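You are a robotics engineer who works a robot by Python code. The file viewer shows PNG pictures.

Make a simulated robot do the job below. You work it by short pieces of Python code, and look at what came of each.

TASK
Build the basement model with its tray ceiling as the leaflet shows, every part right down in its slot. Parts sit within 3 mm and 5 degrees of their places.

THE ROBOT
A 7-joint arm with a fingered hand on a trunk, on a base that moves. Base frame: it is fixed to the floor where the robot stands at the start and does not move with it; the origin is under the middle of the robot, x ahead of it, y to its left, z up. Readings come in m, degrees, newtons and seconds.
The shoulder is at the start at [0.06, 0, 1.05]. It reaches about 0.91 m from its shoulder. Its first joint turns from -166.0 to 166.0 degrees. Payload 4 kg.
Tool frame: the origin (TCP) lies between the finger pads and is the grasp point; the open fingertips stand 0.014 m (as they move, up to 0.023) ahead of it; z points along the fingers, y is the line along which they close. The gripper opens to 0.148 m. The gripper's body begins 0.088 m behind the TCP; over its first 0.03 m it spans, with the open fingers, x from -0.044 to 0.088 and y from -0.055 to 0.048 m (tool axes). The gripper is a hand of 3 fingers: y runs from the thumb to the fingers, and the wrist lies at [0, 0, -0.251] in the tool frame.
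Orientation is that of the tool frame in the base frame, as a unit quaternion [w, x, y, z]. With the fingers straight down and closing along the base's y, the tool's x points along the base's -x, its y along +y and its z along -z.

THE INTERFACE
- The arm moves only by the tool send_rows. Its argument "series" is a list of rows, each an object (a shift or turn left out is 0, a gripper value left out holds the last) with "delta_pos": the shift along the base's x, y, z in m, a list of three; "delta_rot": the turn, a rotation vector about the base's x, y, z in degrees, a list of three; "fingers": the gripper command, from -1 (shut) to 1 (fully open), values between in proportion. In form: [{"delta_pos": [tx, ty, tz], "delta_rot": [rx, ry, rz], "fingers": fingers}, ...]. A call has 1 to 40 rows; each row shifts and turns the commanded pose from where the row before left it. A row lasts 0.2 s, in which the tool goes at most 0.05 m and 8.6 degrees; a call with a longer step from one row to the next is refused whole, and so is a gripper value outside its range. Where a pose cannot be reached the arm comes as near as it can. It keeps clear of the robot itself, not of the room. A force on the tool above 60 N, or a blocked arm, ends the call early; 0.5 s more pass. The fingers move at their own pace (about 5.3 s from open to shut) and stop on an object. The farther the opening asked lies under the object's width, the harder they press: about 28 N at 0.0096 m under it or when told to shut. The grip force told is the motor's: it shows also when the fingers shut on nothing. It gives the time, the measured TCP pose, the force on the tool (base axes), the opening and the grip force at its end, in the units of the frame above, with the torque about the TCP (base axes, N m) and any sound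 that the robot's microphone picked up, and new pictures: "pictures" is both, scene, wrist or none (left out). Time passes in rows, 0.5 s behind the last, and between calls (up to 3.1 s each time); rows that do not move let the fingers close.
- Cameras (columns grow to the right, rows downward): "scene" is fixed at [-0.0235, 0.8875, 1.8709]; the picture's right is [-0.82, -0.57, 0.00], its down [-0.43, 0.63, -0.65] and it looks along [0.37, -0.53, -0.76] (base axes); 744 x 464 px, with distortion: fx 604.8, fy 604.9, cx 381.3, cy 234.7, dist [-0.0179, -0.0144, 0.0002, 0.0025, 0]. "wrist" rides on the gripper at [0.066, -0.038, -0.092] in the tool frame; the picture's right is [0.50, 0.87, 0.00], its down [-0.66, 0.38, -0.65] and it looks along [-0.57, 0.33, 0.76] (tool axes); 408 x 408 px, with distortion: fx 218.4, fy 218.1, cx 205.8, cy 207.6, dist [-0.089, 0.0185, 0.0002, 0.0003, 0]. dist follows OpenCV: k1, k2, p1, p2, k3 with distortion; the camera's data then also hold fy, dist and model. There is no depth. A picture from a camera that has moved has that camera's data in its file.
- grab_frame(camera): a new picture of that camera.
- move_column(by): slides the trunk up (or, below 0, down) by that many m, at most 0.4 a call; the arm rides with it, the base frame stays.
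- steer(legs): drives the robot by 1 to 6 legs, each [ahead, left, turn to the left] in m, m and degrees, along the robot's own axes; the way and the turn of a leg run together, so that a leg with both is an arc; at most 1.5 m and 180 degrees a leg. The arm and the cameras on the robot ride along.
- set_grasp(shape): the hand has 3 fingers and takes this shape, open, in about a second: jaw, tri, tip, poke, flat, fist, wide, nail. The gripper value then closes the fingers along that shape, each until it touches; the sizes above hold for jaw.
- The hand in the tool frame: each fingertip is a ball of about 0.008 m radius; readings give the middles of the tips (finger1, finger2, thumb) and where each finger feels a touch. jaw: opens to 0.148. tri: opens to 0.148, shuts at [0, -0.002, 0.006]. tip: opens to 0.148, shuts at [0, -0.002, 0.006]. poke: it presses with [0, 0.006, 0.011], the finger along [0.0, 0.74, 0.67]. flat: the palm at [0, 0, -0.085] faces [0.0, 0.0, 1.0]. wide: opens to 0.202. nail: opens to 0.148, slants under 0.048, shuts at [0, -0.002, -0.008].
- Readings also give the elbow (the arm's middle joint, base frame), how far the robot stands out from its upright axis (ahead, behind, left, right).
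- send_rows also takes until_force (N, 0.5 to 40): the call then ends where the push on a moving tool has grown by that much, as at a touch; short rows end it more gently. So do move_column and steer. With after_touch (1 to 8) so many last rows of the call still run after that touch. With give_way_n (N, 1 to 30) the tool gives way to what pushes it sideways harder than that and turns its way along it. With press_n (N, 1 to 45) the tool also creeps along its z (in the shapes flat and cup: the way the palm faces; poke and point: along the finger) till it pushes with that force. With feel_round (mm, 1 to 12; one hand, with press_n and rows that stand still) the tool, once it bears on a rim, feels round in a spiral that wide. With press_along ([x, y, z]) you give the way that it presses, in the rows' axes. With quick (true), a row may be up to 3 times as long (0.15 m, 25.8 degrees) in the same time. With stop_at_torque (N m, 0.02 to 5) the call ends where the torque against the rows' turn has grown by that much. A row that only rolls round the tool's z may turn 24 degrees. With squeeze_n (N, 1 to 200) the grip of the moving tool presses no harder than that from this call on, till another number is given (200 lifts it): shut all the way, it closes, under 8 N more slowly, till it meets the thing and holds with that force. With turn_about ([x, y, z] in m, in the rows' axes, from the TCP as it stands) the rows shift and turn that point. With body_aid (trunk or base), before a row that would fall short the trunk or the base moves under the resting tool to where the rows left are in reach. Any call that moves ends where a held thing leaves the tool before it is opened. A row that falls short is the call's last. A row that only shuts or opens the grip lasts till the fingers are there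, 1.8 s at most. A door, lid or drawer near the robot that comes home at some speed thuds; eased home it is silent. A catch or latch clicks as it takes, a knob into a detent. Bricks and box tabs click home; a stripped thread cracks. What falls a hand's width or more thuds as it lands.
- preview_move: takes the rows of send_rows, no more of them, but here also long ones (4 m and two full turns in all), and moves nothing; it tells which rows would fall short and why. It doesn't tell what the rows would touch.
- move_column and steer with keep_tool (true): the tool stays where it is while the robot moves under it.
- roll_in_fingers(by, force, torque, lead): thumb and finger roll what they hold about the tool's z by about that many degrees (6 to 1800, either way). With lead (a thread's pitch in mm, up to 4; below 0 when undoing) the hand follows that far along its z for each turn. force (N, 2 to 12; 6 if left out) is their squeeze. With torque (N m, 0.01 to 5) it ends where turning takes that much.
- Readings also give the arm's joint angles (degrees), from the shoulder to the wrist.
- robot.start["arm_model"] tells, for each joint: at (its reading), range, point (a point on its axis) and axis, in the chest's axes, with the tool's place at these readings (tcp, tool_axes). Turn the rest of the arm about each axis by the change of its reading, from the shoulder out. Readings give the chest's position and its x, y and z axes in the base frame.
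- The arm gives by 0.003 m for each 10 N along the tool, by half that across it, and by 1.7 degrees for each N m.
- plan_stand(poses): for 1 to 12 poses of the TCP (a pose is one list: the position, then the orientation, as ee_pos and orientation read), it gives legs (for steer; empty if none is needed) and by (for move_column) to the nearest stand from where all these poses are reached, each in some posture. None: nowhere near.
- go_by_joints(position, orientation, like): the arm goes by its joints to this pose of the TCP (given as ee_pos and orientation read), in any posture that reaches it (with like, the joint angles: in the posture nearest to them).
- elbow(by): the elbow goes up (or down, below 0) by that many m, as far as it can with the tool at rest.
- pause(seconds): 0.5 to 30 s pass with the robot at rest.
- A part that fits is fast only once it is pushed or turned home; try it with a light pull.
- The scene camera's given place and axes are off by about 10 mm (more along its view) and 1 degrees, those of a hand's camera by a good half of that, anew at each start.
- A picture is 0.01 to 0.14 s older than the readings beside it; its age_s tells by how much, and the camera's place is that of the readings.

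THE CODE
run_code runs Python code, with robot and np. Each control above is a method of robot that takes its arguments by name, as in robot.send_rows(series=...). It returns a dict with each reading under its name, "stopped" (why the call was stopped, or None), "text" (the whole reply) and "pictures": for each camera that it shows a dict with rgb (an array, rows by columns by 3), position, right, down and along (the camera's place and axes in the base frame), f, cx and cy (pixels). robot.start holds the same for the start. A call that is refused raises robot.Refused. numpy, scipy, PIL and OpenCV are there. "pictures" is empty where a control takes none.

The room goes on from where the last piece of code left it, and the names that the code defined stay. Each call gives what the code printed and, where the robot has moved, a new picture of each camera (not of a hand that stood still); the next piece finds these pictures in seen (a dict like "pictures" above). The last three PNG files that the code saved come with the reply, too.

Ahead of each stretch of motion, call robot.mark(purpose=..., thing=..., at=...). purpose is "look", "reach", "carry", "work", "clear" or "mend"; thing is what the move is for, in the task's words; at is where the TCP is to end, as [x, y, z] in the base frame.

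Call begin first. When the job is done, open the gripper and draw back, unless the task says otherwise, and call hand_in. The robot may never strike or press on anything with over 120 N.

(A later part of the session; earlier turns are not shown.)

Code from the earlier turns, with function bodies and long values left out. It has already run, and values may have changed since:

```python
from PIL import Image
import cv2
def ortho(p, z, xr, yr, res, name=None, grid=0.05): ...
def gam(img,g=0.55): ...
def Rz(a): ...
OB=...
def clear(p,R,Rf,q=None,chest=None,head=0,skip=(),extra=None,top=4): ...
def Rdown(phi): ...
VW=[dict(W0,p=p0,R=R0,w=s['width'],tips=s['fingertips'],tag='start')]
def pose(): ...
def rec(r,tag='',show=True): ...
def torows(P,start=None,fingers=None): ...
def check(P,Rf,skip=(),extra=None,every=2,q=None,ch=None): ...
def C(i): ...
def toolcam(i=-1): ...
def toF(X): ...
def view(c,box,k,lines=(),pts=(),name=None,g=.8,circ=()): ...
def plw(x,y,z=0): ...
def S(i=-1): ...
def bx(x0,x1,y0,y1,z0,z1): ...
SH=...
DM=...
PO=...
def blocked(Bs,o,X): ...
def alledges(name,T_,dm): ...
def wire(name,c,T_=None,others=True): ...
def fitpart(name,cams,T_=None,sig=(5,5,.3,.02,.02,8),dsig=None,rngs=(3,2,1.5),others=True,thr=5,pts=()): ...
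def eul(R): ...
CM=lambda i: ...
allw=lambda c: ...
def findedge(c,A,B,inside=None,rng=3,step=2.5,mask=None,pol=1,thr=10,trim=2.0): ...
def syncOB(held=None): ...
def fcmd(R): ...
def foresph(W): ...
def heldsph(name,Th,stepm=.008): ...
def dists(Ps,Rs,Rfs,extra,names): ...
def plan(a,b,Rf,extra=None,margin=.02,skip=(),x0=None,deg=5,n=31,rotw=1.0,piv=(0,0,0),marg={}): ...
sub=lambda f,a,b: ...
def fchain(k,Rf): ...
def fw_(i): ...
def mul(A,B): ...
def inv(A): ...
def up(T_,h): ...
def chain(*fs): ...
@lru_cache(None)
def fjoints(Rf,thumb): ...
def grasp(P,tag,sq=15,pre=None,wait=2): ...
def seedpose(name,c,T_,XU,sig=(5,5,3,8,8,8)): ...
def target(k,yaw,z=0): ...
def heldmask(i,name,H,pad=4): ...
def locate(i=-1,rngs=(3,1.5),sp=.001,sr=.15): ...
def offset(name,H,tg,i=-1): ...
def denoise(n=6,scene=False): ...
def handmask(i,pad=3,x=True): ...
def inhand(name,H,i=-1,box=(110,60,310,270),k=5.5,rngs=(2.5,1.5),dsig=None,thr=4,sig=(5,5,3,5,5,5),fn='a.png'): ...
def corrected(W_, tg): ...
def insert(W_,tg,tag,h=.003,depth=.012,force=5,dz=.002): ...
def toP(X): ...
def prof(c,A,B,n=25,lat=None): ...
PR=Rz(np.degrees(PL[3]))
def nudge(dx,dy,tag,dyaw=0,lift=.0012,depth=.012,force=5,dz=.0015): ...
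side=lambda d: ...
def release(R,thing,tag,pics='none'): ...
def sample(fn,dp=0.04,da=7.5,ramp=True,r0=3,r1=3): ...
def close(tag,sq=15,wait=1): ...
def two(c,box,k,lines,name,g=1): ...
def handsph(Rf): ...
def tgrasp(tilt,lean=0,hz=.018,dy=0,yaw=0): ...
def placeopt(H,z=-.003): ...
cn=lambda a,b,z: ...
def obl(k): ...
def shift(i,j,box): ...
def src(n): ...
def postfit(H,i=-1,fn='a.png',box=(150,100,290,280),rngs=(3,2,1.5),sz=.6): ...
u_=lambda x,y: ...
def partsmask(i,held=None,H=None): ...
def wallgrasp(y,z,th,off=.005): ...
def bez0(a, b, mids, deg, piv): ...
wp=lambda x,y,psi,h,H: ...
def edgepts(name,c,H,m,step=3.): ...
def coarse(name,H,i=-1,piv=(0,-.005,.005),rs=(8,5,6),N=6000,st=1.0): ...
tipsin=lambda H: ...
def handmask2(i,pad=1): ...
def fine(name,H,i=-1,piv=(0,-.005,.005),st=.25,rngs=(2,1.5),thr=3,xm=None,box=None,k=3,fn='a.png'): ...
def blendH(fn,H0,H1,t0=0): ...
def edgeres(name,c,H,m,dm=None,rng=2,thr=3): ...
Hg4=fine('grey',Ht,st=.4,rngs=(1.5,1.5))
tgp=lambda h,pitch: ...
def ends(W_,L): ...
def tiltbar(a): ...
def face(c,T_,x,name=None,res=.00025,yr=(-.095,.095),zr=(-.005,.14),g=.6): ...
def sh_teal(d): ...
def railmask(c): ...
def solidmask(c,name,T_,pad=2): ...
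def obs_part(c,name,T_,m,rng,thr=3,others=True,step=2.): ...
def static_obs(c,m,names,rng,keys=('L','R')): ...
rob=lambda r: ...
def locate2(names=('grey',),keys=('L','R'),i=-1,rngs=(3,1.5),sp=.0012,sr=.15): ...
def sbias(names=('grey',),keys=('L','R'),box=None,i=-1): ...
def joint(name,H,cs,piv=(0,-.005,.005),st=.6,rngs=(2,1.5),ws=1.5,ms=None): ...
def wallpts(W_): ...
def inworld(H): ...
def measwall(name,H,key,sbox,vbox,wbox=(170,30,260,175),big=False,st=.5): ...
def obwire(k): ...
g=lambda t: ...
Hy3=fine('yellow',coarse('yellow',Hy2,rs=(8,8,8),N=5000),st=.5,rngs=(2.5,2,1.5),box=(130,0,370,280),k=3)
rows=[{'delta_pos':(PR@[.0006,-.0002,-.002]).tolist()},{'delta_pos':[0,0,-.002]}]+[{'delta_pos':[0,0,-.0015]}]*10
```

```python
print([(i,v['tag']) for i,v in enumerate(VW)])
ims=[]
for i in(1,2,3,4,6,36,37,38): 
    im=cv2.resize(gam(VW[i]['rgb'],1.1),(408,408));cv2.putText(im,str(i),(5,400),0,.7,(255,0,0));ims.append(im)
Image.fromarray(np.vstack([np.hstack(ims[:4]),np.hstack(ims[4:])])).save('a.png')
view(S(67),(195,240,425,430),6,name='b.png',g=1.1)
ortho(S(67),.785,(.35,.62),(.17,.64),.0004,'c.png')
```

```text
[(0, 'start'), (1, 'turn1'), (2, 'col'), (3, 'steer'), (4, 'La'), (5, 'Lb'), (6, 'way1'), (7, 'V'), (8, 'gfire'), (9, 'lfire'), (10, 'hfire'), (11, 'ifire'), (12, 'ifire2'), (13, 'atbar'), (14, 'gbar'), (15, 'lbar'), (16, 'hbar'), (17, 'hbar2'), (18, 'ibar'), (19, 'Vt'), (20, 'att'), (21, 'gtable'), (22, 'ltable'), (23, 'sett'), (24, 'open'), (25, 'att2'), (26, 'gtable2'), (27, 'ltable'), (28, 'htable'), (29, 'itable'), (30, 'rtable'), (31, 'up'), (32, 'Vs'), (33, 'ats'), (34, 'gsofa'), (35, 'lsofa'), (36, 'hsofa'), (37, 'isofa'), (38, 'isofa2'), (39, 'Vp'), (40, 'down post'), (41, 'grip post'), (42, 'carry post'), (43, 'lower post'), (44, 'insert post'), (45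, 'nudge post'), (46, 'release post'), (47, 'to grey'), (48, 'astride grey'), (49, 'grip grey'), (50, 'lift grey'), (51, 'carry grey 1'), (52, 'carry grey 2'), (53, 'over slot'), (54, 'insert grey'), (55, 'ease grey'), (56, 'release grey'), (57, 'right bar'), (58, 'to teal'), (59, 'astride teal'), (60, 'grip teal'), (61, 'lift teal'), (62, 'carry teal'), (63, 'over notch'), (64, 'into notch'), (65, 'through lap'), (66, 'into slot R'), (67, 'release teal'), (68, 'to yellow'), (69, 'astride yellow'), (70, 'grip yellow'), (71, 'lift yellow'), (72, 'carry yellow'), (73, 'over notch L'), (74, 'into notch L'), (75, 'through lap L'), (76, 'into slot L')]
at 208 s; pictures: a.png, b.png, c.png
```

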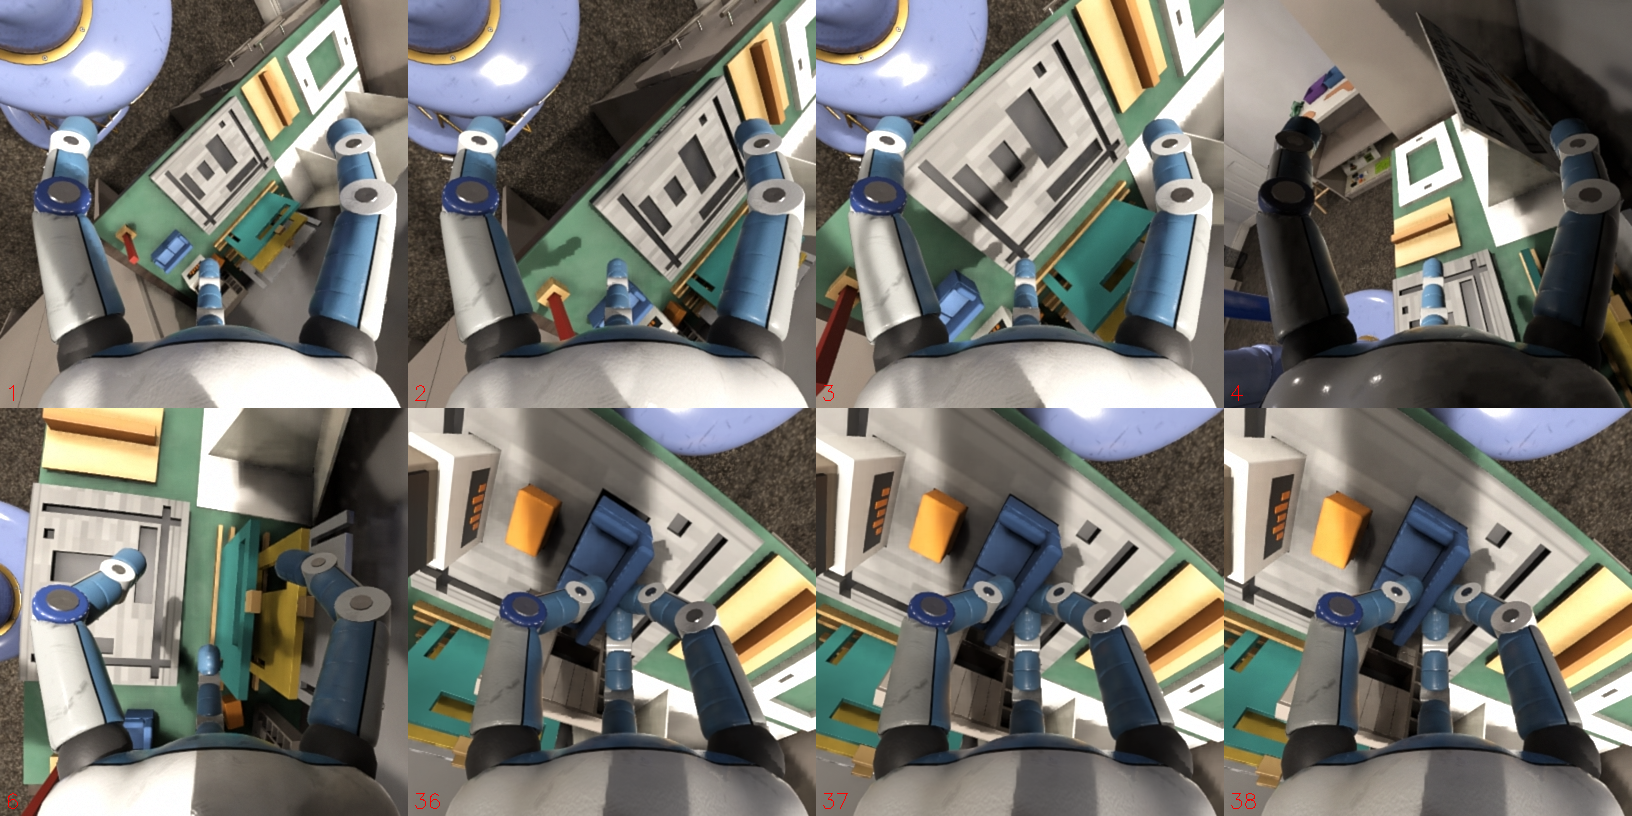

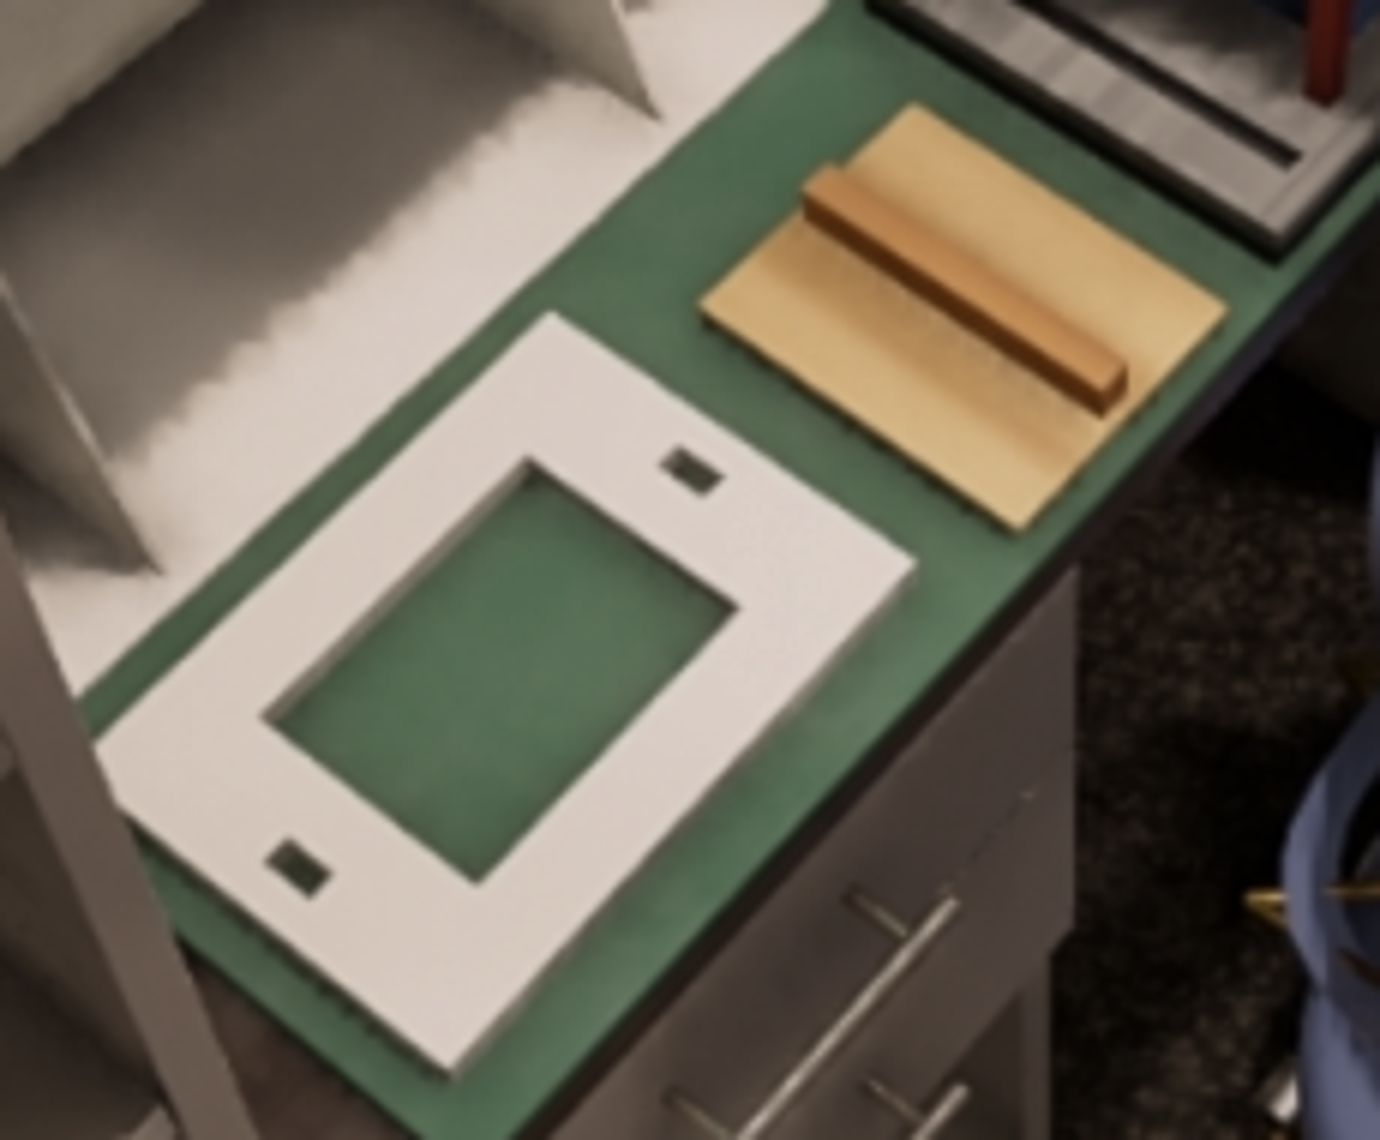

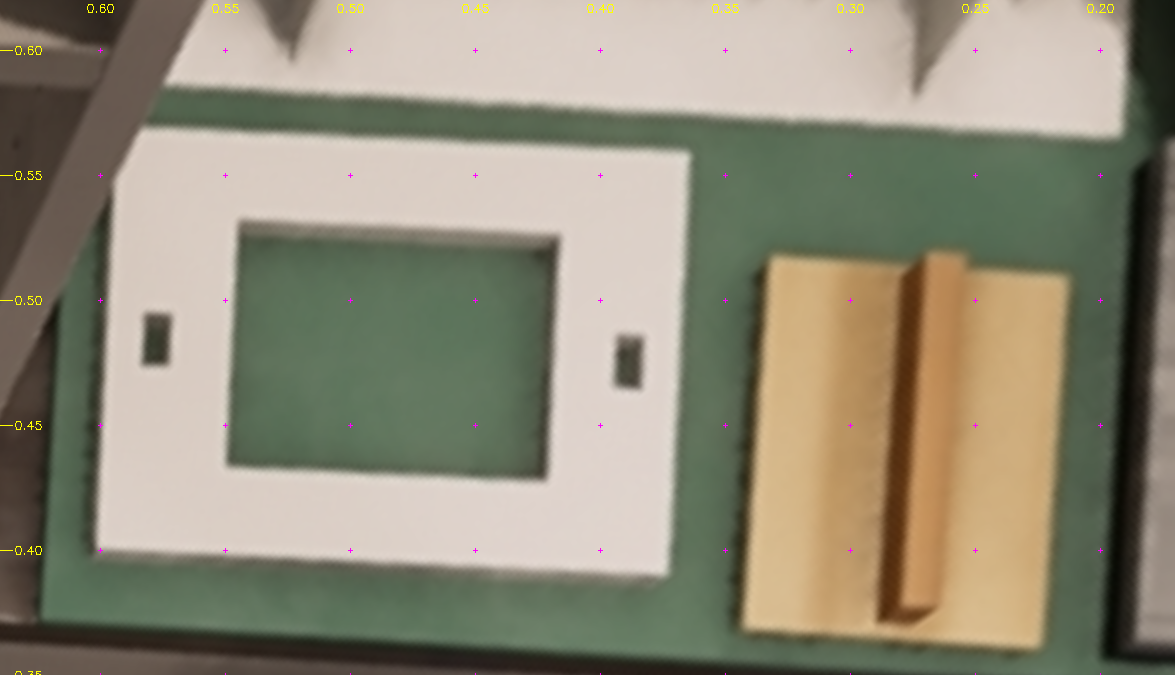

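```python
def sh_frame(d):
    X,Y,t,wx,wy,hy,hl,hw,hx,ox=d;b=lambda x0,x1,y0,y1:bx(x0,x1,min(y0,y1),max(y0,y1),0,t)
    o=[b(-X/2,ox-wx/2,-wy/2,wy/2),b(ox+wx/2,X/2,-wy/2,wy/2)]
    for s in(-1,1): o+=[b(-X/2,X/2,s*wy/2,s*(hy-hw/2)),b(-X/2,X/2,s*(hy+hw/2),s*Y/2),b(-X/2,hx-hl/2,s*(hy-hw/2),s*(hy+hw/2)),b(hx+hl/2,X/2,s*(hy-hw/2),s*(hy+hw/2))]
    return o
def sh_tray(d):
    X,Y,z0,z1,bl,bw,z2,px,py=d
    return [bx(-X/2,X/2,-Y/2,Y/2,z0,z1),bx(-bl/2,bl/2,-bw/2,bw/2,z1,z2),bx(-px/2,px/2,-py/2,py/2,0,z0)]
SH['frame']=sh_frame;DM['frame']=np.array([.170,.229,.0094,.099,.129,.0945,.022,.0113,0,0]);PO['frame']=(np.array([.4795,.483,.7747]),Rz(-2.7))
SH['tray']=sh_tray;DM['tray']=np.array([.151,.121,.007,.011,.141,.016,.029,.127,.097]);PO['tray']=(np.array([.4385,.278,.7747]),Rz(-3.9))
PO['yellow']=(plw(.0008,.0949,-.0083),PR@Rz(90))
def hm(i,held=None,H=None):
    m=handmask2(i,3)
    if held:m=m|solidmask(toolcam(i),held,H,3)
    return m
Ysave=PO.pop('yellow');Gs=PO.pop('grey');Ts=PO.pop('teal')
cams=[(S(67),None),(C(1),hm(1)),(C(3),hm(3)),(C(4),hm(4)),(C(6),hm(6)),(C(42),hm(42)),(C(46),hm(46)),(C(52),hm(52,'grey',Hg4)),(C(72),hm(72,'yellow',Hy3)),(C(74),hm(74,'yellow',Hy3)),(C(76),hm(76,'yellow',Hy3))]
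PO['frame'],DM['frame']=fitpart('frame',cams,sig=(3,3,.01,.01,.01,1),dsig=[2,2,2,2,2,1,1,1,1,1],rngs=(3,2,1.5),thr=4)
PO['tray'],DM['tray']=fitpart('tray',cams,sig=(3,3,.01,.01,.01,1),dsig=[2,2,3,3,3,2,3,.01,.01],rngs=(4,3,2,1.5),thr=4)
print(toF(PO['frame'][0]),eul(PO['frame'][1]),toF(PO['tray'][0]),eul(PO['tray'][1]))
L=lambda c:wire('frame',c)+wire('tray',c)
view(S(67),(195,240,425,430),6,L(S(67)),name='a.png',g=1.1)
two(C(76),(280,60,408,280),5.5,L(C(76)),'b.png',g=1.5)
two(C(4),(160,110,260,275),7,L(C(4)),'c.png',g=1.5)
PO.update(yellow=Ysave,grey=Gs,teal=Ts)
```

```text
frame d [ 0.66 -0.66 -0.    0.01 -0.    0.09] sd [0.07 0.07 0.01 0.01 0.01 0.04] n [(261, np.float64(0.16)), (205, np.float64(0.19)), (118, np.float64(0.24)), (176, np.float64(0.13)), (135, np.float64(0.23)), (95, np.float64(0.37)), (148, np.float64(0.79)), (144, np.float64(0.12)), (126, np.float64(0.18))] dims [169.6 230.4   9.9  98.9 127.7  94.5  21.4  10.2  -0.2  -0.6]
tray d [ 1.14 -1.3  -0.    0.   -0.   -0.02] sd [0.03 0.04 0.01 0.01 0.01 0.03] n [(200, np.float64(0.14)), (177, np.float64(0.11)), (199, np.float64(0.12)), (174, np.float64(0.11)), (258, np.float64(0.24)), (167, np.float64(0.17)), (109, np.float64(0.15)), (54, np.float64(0.19)), (95, np.float64(0.32)), (131, np.float64(0.15)), (212, np.float64(0.2))] dims [149.8 119.8   8.2   8.5 139.7  15.6  28.2 127.   97. ]
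[0.0924 0.7118 0.7747] [ 0.01 -0.   -2.61] [0.0653 0.504  0.7747] [ 0.   -0.   -3.92]
at 208 s; pictures: a.png, b.png, c.png
```

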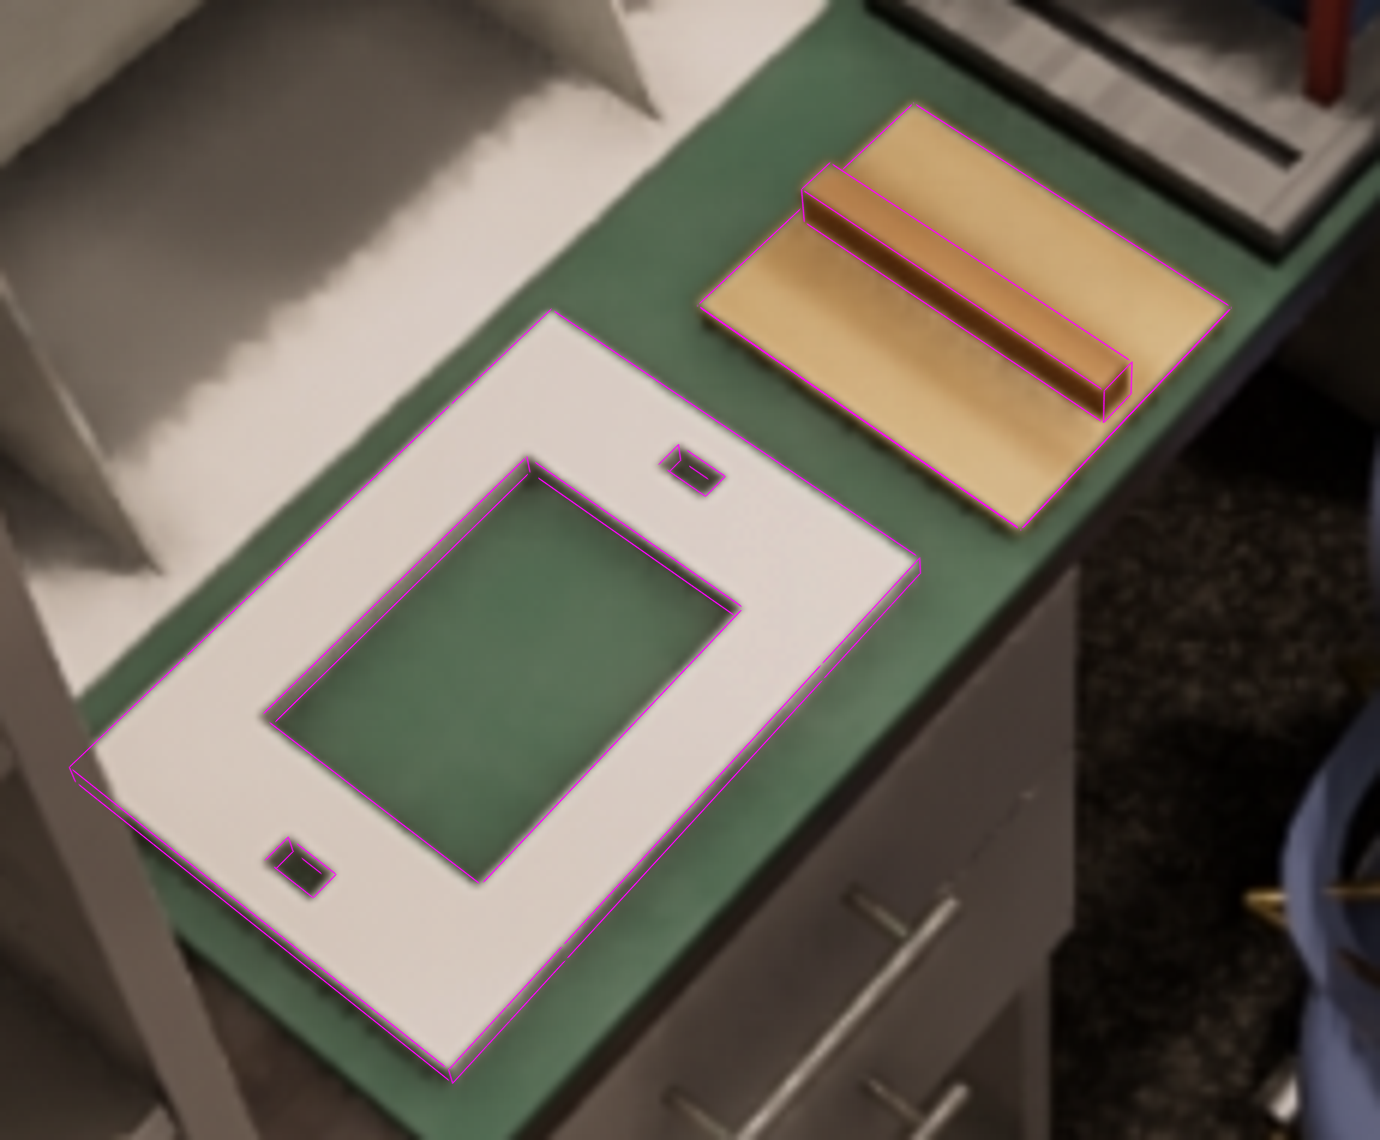

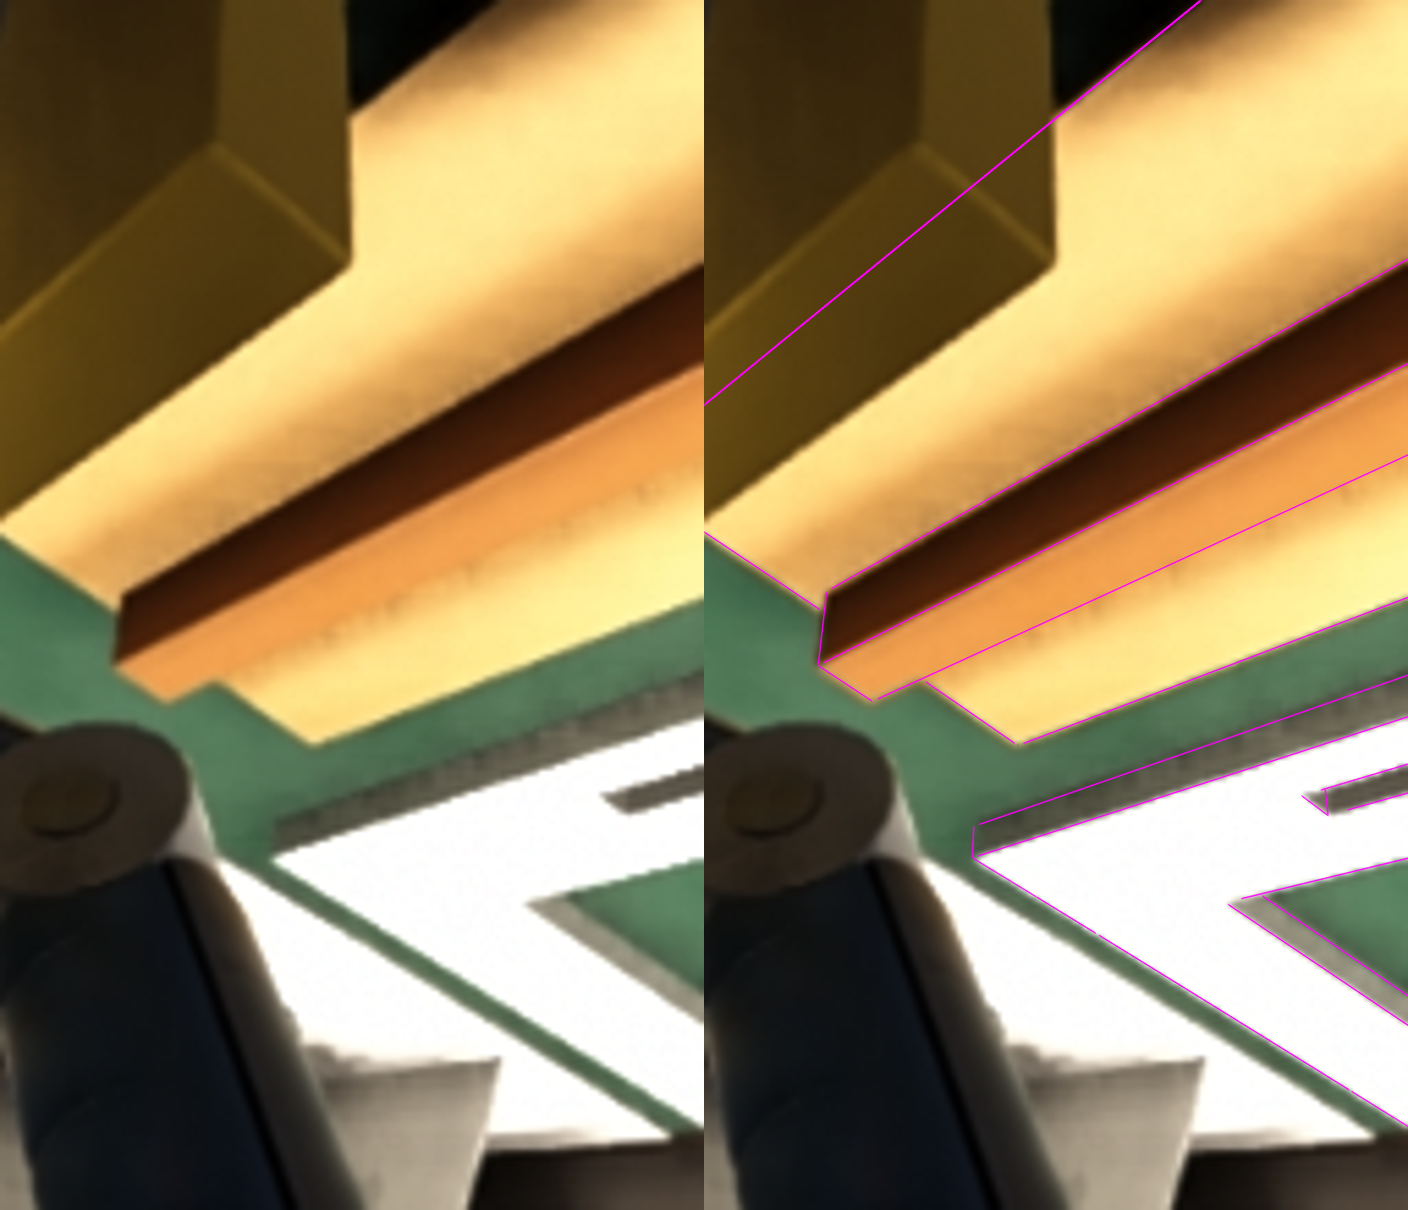

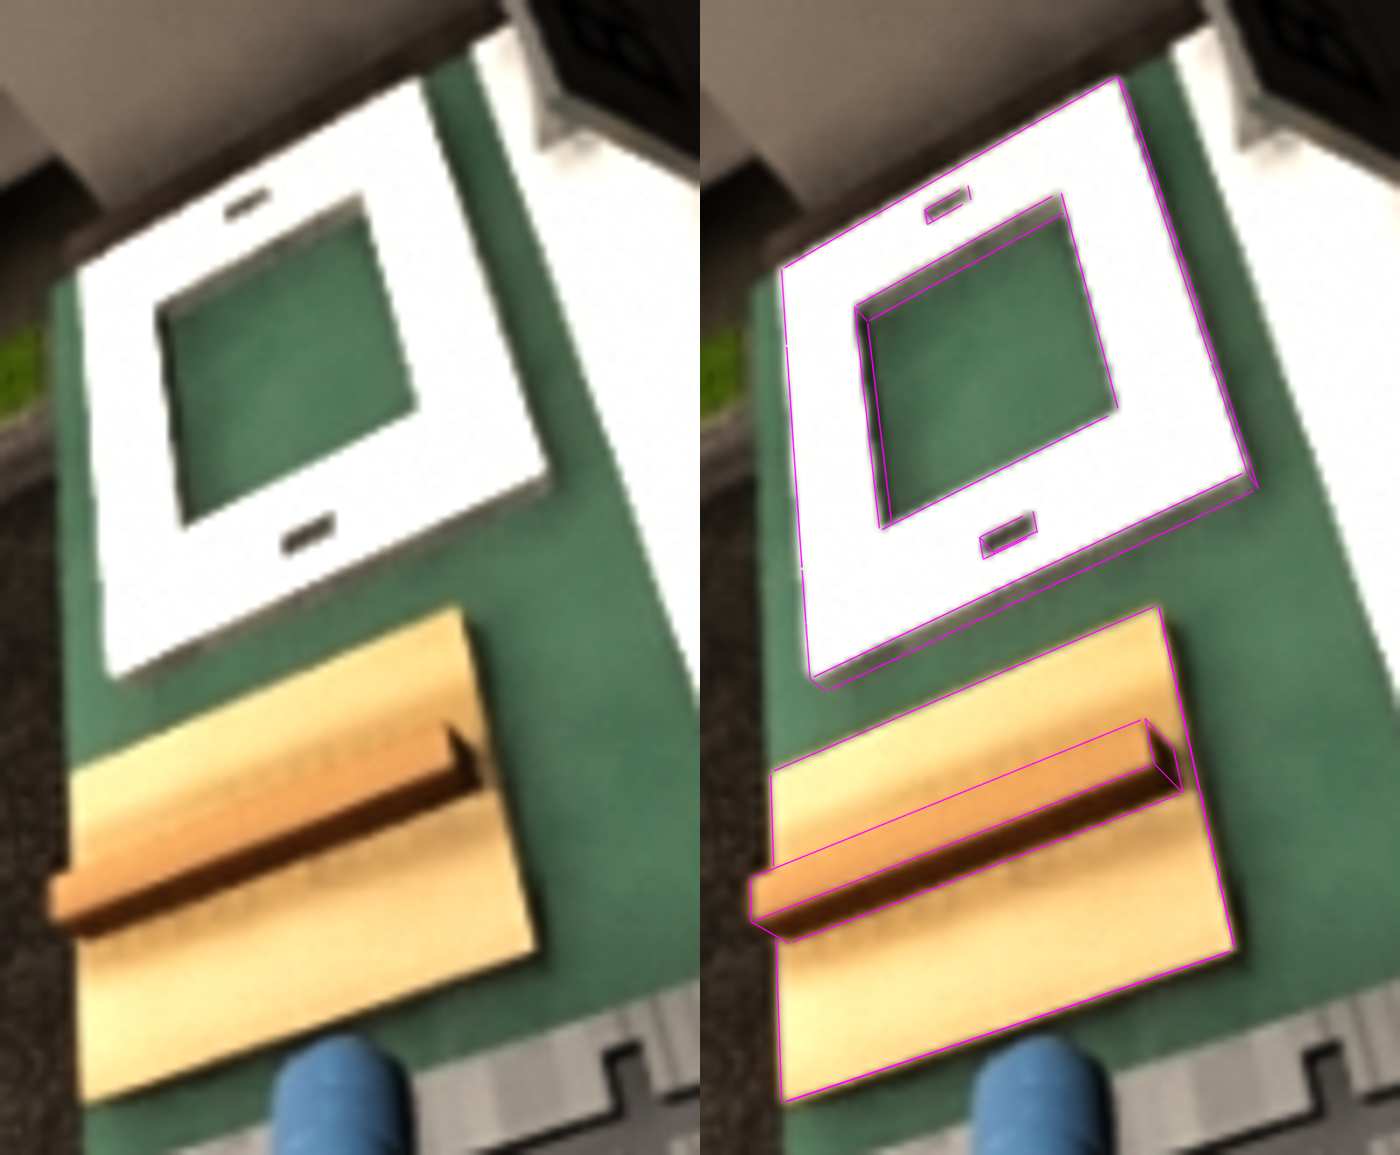

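```python
Image.fromarray(np.hstack([view(C(76),(335,0,408,90),7,g=.4),view(C(46),(225,150,330,240),7,g=.45)])).save('a.png')
Image.fromarray(np.vstack([view(C(6),(35,40,175,90),10,g=.5),view(C(36),(280,130,408,280),5,g=.5)[:, :640].repeat(1,0).tolist() and np.pad(np.hstack([view(C(36),(280,130,408,280),5,g=.45),view(C(38),(280,130,408,280),5,g=.45)]),((0,0),(0,120),(0,0)))])).save('b.png')
import glob;print(glob.glob('*.png'));view(C(5),(0,0,408,408),3,name='c.png',g=.6)
```

```text
['a.png', 'c.png', 'b.png']
at 208 s; pictures: a.png, b.png, c.png
```

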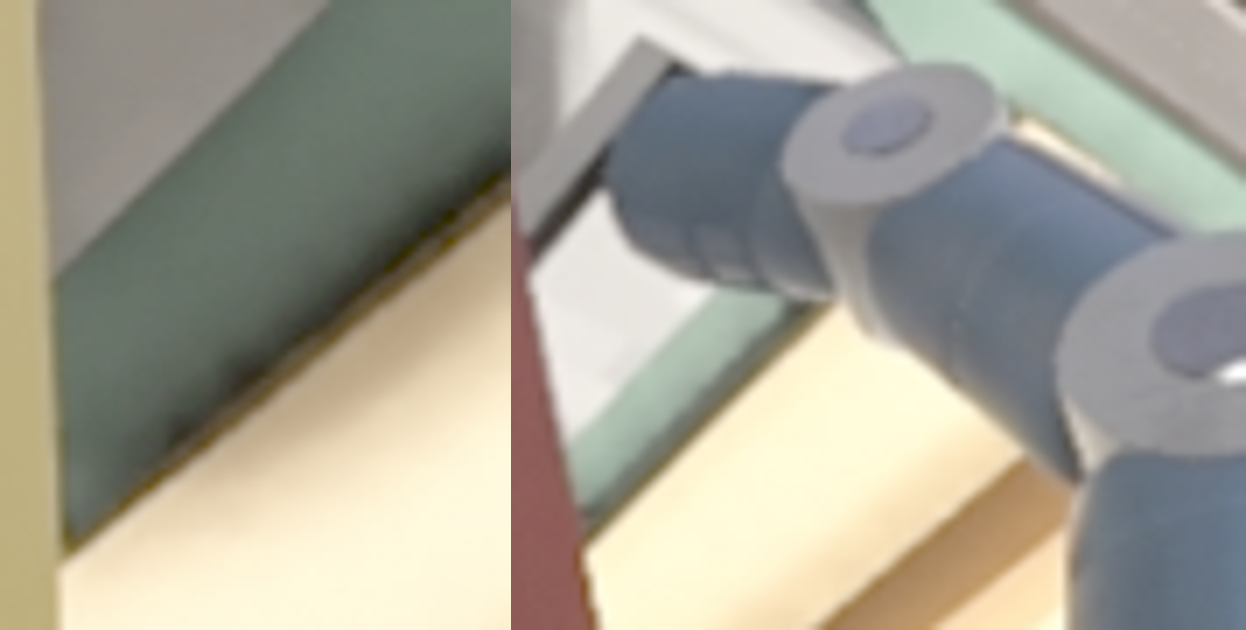

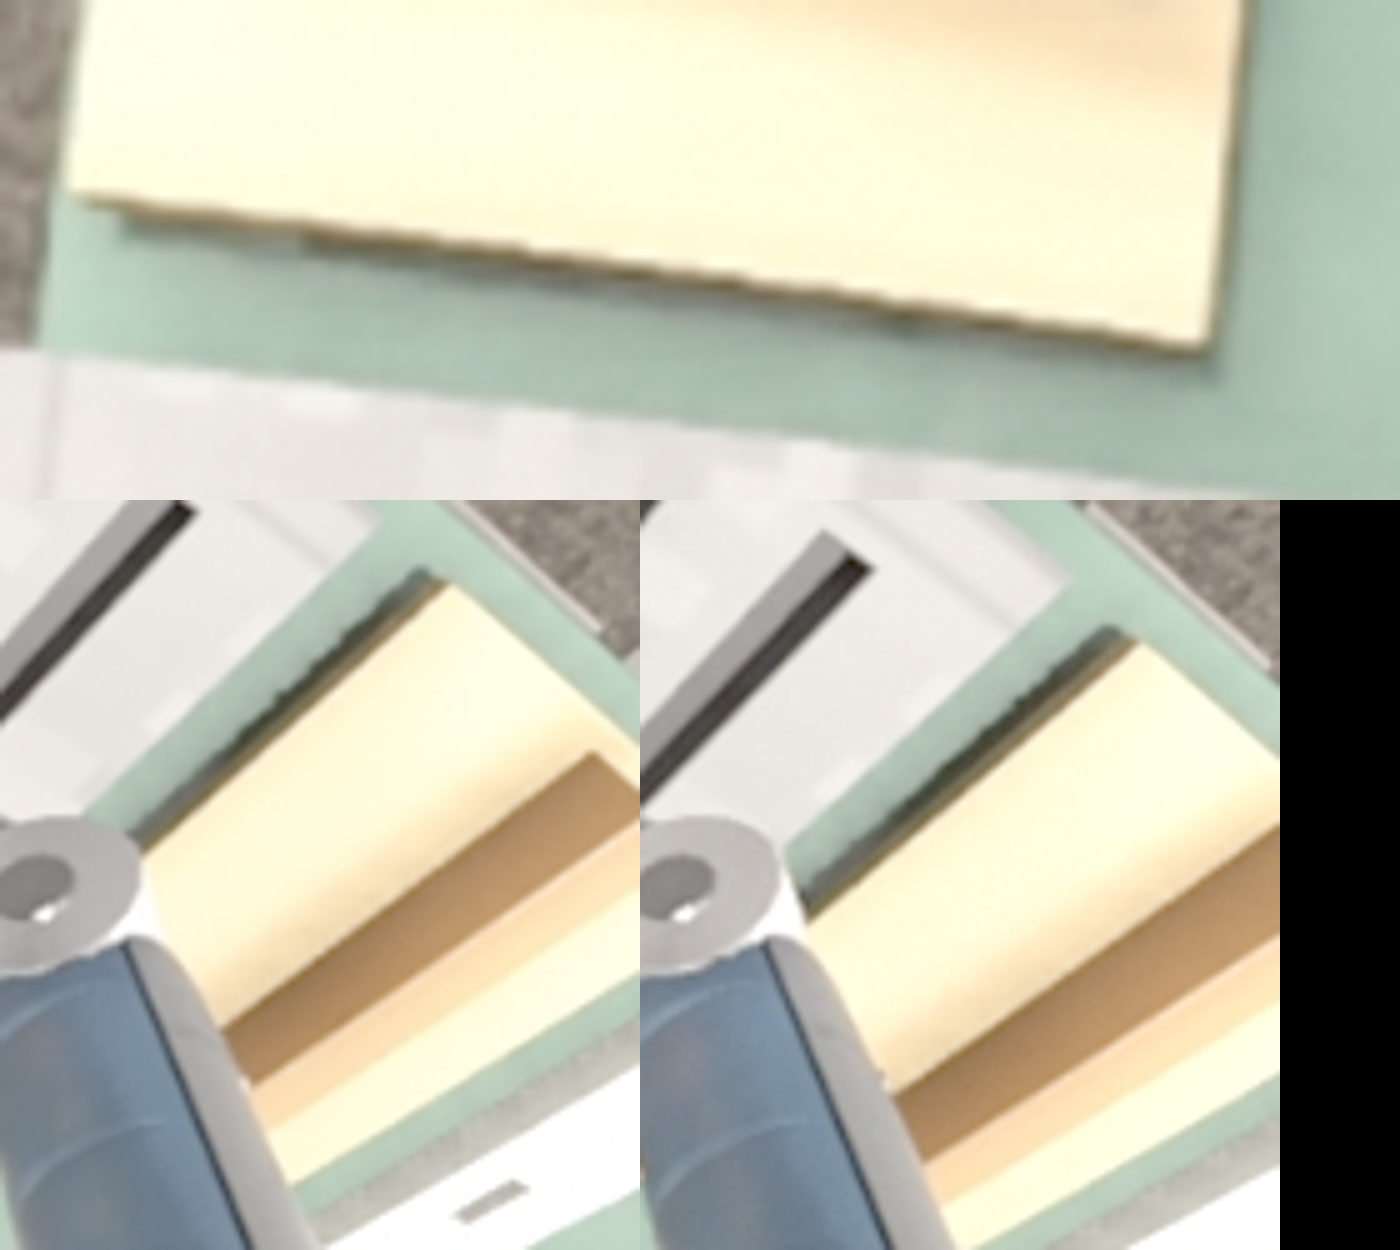

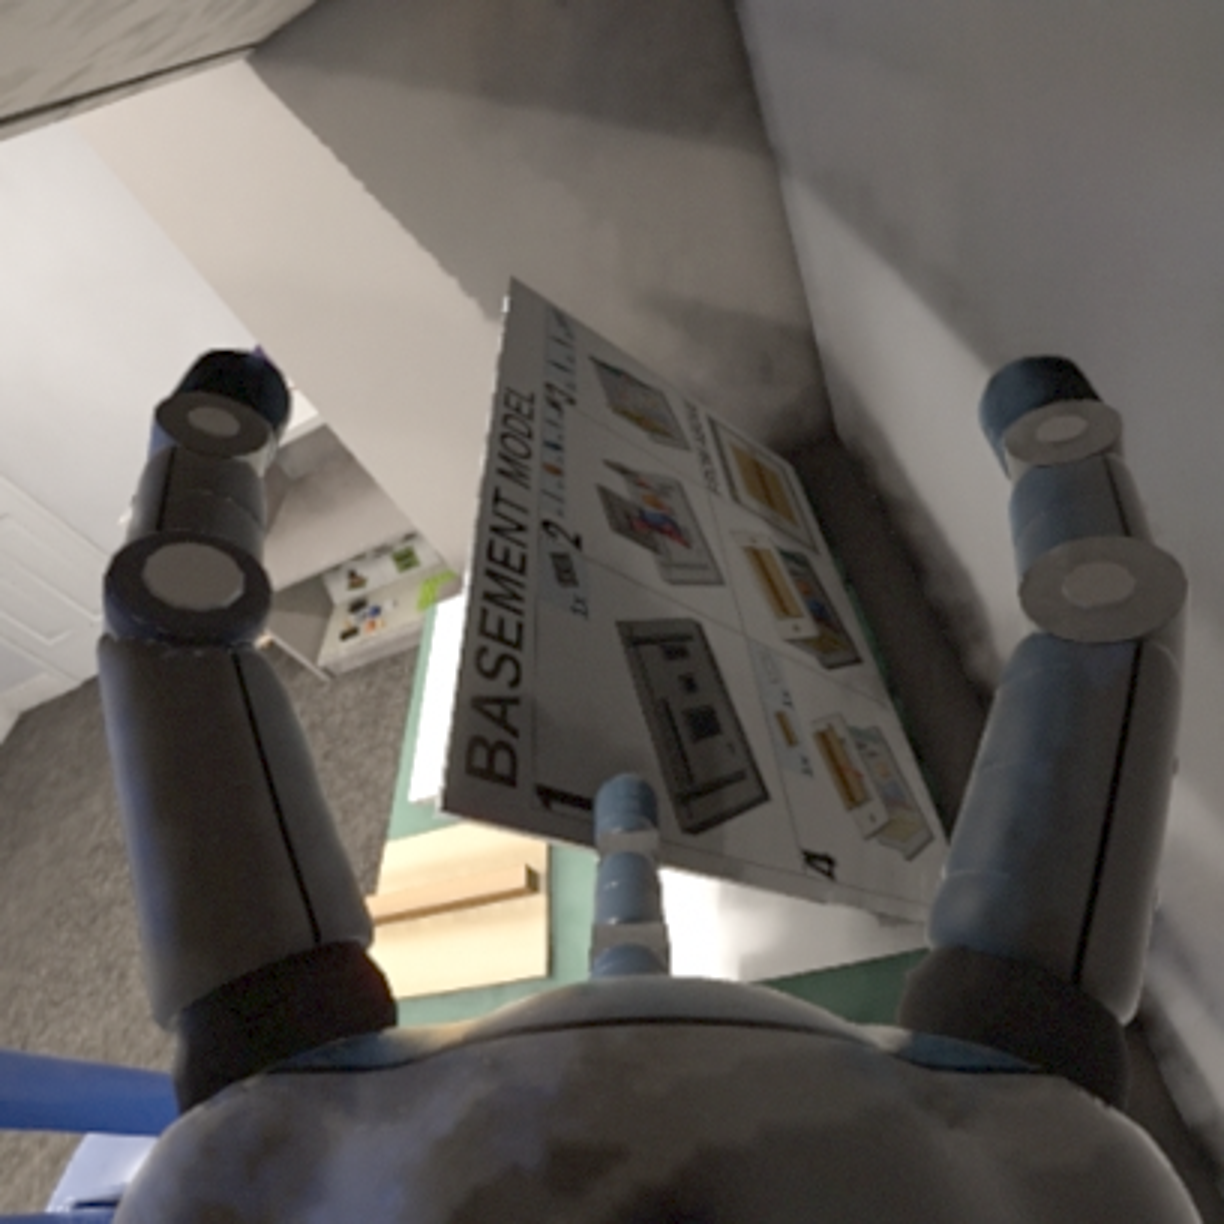

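```python
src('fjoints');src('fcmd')
for R_ in(.016,.026,.034,.045,.056,.065,.082):
    for th in(False,True):
        J=np.array(fjoints(R_,th));d=np.diff(J,axis=0);print(R_,th,(J*1e3).round(1).tolist(),np.degrees(np.arctan2(d[:,0],d[:,1])).round(0))
for i in(8,9,10,12,14,15,16,18,21,22,26,27,28,34,35,36,38): print(i,VW[i]['tag'],VW[i]['w'],VW[i]['tips'])
print(robot.start['text'])
```

```text
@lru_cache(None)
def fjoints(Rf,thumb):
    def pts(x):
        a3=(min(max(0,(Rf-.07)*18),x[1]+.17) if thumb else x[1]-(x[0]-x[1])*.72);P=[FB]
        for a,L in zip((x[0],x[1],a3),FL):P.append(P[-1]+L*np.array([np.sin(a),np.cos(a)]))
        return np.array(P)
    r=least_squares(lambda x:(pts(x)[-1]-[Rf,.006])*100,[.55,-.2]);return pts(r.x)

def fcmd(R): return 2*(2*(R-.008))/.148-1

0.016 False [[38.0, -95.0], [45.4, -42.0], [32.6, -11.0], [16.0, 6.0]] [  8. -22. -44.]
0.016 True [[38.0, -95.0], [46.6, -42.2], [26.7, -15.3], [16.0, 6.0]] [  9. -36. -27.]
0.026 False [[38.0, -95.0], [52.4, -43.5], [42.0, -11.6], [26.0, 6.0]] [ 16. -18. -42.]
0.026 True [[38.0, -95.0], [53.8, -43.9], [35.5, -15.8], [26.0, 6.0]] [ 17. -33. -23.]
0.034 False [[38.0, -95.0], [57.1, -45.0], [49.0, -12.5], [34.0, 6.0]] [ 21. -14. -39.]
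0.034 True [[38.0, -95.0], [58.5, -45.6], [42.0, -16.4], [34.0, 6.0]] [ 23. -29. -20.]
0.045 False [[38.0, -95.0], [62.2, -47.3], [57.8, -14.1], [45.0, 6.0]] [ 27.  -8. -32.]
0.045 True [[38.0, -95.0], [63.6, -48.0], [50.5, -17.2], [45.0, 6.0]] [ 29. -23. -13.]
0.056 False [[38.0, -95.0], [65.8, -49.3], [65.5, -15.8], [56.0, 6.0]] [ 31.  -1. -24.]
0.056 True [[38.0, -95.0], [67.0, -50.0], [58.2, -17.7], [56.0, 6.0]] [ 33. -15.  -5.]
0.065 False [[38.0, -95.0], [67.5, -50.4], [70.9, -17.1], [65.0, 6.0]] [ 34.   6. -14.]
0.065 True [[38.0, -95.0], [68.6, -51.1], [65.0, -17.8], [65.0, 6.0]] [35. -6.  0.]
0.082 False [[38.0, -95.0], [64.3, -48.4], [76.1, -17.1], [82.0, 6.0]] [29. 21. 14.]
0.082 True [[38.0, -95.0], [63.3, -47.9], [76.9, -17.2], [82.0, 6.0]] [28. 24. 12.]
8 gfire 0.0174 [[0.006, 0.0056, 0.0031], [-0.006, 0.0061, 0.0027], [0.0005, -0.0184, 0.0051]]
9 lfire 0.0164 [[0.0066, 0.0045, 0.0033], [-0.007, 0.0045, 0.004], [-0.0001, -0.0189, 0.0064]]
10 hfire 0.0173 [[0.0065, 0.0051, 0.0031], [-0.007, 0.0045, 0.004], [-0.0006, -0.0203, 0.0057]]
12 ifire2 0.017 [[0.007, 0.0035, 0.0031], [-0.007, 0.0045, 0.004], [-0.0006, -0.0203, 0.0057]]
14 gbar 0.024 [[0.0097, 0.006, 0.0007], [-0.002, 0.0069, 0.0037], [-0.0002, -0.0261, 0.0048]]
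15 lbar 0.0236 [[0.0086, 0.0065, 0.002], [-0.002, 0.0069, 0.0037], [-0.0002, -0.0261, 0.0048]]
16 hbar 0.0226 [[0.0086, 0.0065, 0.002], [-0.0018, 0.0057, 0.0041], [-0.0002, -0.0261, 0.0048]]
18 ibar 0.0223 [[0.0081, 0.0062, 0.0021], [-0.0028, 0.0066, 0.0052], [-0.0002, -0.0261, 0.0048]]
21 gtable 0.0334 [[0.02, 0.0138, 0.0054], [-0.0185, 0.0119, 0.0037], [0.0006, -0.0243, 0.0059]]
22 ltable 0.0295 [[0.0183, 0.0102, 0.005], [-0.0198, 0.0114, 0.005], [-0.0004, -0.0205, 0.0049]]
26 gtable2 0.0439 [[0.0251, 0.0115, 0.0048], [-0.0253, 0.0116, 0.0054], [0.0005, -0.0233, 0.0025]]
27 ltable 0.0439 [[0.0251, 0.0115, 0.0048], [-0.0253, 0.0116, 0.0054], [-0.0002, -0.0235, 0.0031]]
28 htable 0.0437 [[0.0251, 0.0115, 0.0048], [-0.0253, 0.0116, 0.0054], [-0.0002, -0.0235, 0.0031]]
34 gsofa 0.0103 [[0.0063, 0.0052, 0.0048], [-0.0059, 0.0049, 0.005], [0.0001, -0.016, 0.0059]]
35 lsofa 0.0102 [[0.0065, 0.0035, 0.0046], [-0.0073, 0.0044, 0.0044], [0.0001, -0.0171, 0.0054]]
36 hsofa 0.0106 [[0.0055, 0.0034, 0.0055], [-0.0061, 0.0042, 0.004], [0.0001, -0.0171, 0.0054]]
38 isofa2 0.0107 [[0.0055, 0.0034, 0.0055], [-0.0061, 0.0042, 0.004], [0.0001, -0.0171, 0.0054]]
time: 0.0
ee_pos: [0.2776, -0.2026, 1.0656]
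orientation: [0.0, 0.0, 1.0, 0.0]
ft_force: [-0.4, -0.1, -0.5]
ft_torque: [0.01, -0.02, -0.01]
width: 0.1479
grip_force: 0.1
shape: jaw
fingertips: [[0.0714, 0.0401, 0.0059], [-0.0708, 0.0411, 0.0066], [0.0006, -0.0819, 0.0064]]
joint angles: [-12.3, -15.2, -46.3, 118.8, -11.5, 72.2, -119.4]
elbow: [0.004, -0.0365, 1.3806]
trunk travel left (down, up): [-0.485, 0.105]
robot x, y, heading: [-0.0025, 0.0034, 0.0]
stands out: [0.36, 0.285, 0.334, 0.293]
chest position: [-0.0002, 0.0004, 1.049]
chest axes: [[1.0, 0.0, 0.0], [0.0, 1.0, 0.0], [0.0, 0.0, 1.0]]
at 208 s; pictures: none, as the robot has not moved
```

```python
DM['tray'][2:4]=[.0055,.0087];DM['frame']=np.array([.169,.2296,.0098,.0996,.129,.0946,.022,.0113,0,0])
syncOB()
gF=(np.array([.0135,0,.0145]),Rdown(90));Gf=mul(PO['frame'],gF);print(Gf[0],toF(Gf[0]))
print(clear(*Gf,.047))
hovF=up(Gf,.04)
fnF=plan(pose(),hovF,lambda t:.026 if t<.15 else .047,margin=.025,x0=[-.01,-.01,.06,0,0,0],deg=6,n=35,marg={'yellow':.014,'cab':.03,'h2':.03},rotw=1.0)
P=sample(fnF,dp=.035);print(len(P));check(P,.04,every=1)
tgF=(plw(.0005-.007,0,.1104),PR.copy())
for h in(.03,.02,0): print(h,clear(*mul(up(tgF,h),gF),.058,skip=[k for k in OB if 'frame' in k]))
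print(robot.preview_move(series=torows(P+[Gf,up(Gf,.1),mul(up(tgF,.03),gF),mul(tgF,gF)]))['text'])
```

```text
[0.4936 0.4817 0.7892] [0.1059 0.712  0.7892]
[(0.0003, 'tip', 'desk'), (0.0039, 'tip', 'frame#1'), (0.0077, 'tip', 'frame#0'), (0.0112, 'fing', 'frame#1')]
min clearances [('yellow#2', (0.0059), (0.01)), ('yellow#3', (0.0087), (0.02)), ('yellow#5', (0.0108), (0.0)), ('bar#0', (0.0211), (0.01)), ('grey#3', (0.0232), (0.02)), ('yellow#6', (0.0235), (0.0))] q6 92.0 L 0.604 len 0.421
    [0.097 0.391 0.898] tilt 28.0;    [0.114 0.403 0.951] tilt 29.0;    [0.123 0.434 0.974] tilt 27.0;    [0.126 0.476 0.975] tilt 24.0;    [0.125 0.522 0.959] tilt 20.0;    [0.121 0.571 0.933] tilt 15.0;    [0.116 0.619 0.901] tilt 10.0;    [0.111 0.666 0.865] tilt 5.0;    [0.106 0.712 0.829] tilt 0.0;
15
0 [0.468 0.162 0.909] [-28. -23.   7. 119. -20.  66. -44.] 0.0 [(0.0138, 'tip', 'yellow#2'), (0.015, 'tip', 'yellow#5'), (0.0157, 'tip', 'grey#3')]
1 [0.475 0.165 0.931] [-27. -21.   8. 114. -20.  69. -43.] 0.0 [(0.0184, 'tip', 'yellow#3'), (0.0185, 'tip', 'yellow#2'), (0.0225, 'tip', 'yellow#5')]
2 [0.486 0.18  0.96 ] [-26. -17.  10. 105. -21.  75. -36.] 0.0 [(0.0329, 'tip', 'yellow#3'), (0.0425, 'tip', 'yellow#2'), (0.0492, 'fing', 'yellow#3')]
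3 [0.493 0.204 0.974] [-26. -11.  13.  98. -22.  81. -27.] 0.0 [(0.0444, 'tip', 'yellow#3'), (0.0548, 'tip', 'yellow#2'), (0.0551, 'fing', 'leafsup')]
4 [0.497 0.23  0.977] [-27.  -6.  16.  91. -22.  85. -17.] 0.0 [(0.0392, 'fing', 'leafsup'), (0.0402, 'tip', 'leafsup'), (0.0547, 'tip', 'yellow#3')]
5 [0.499 0.258 0.972] [-29.  -1.  18.  86. -22.  89.  -7.] 0.0 [(0.0296, 'fing', 'leafsup'), (0.0306, 'tip', 'leafsup'), (0.0636, 'fing', 'leaf')]
6 [0.5   0.286 0.961] [-31.   4.  19.  82. -22.  91.   3.] 0.0 [(0.0297, 'fing', 'leafsup'), (0.0307, 'tip', 'leafsup'), (0.0552, 'fore', 'h2')]
7 [0.5   0.314 0.948] [-33.   9.  19.  78. -21.  92.  12.] 0.0 [(0.0319, 'fing', 'leafsup'), (0.0329, 'tip', 'leafsup'), (0.0393, 'wrist', 'h2')]
8 [0.5   0.343 0.931] [-35.  14.  19.  75. -19.  93.  21.] 0.0 [(0.0353, 'wrist', 'h2'), (0.0354, 'fing', 'leafsup'), (0.0355, 'fore', 'h2')]
9 [0.499 0.371 0.913] [-37.  18.  19.  72. -18.  92.  30.] 0.0 [(0.0393, 'fing', 'leafsup'), (0.0411, 'tip', 'leafsup'), (0.0425, 'wrist', 'h2')]
10 [0.497 0.399 0.893] [-39.  22.  19.  69. -16.  91.  38.] 0.0 [(0.0439, 'fing', 'leafsup'), (0.0467, 'tip', 'leafsup'), (0.0545, 'wrist', 'cab')]
11 [0.496 0.427 0.872] [-41.  26.  18.  67. -14.  90.  46.] 0.0 [(0.0493, 'fing', 'leafsup'), (0.0532, 'tip', 'leafsup'), (0.0644, 'wrist', 'cab')]
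12 [0.495 0.454 0.851] [-42.  30.  17.  64. -11.  88.  54.] 0.0 [(0.0541, 'tip', 'frame#1'), (0.0546, 'tip', 'frame#2'), (0.0557, 'fing', 'leafsup')]
13 [0.494 0.473 0.836] [-43.  32.  17.  63. -10.  87.  59.] 0.0 [(0.0407, 'tip', 'frame#1'), (0.0434, 'tip', 'frame#2'), (0.0436, 'tip', 'frame#0')]
14 [0.494 0.482 0.829] [-44.  34.  17.  62.  -9.  86.  61.] 0.0 [(0.034, 'tip', 'frame#1'), (0.0372, 'tip', 'frame#0'), (0.0403, 'tip', 'desk')]
0.03 [(0.0128, 'wrist', 'cab'), (0.028, 'wrist', 'h1'), (0.0281, 'palm', 'cab'), (0.0391, 'tip', 'grey#1')]
0.02 [(0.0148, 'wrist', 'cab'), (0.0313, 'tip', 'grey#1'), (0.0329, 'wrist', 'h1'), (0.0343, 'palm', 'cab')]
0 [(0.0159, 'tip', 'bar#0'), (0.0203, 'tip', 'grey#1'), (0.0235, 'wrist', 'cab'), (0.0291, 'fing', 'grey#1')]
every row is in reach
fingertips at the last pose, as now bent (base frame): [[0.465, 0.067, 0.917], [0.464, 0.055, 0.917], [0.443, 0.062, 0.915]]
at 208 s; pictures: scene, wrist
```

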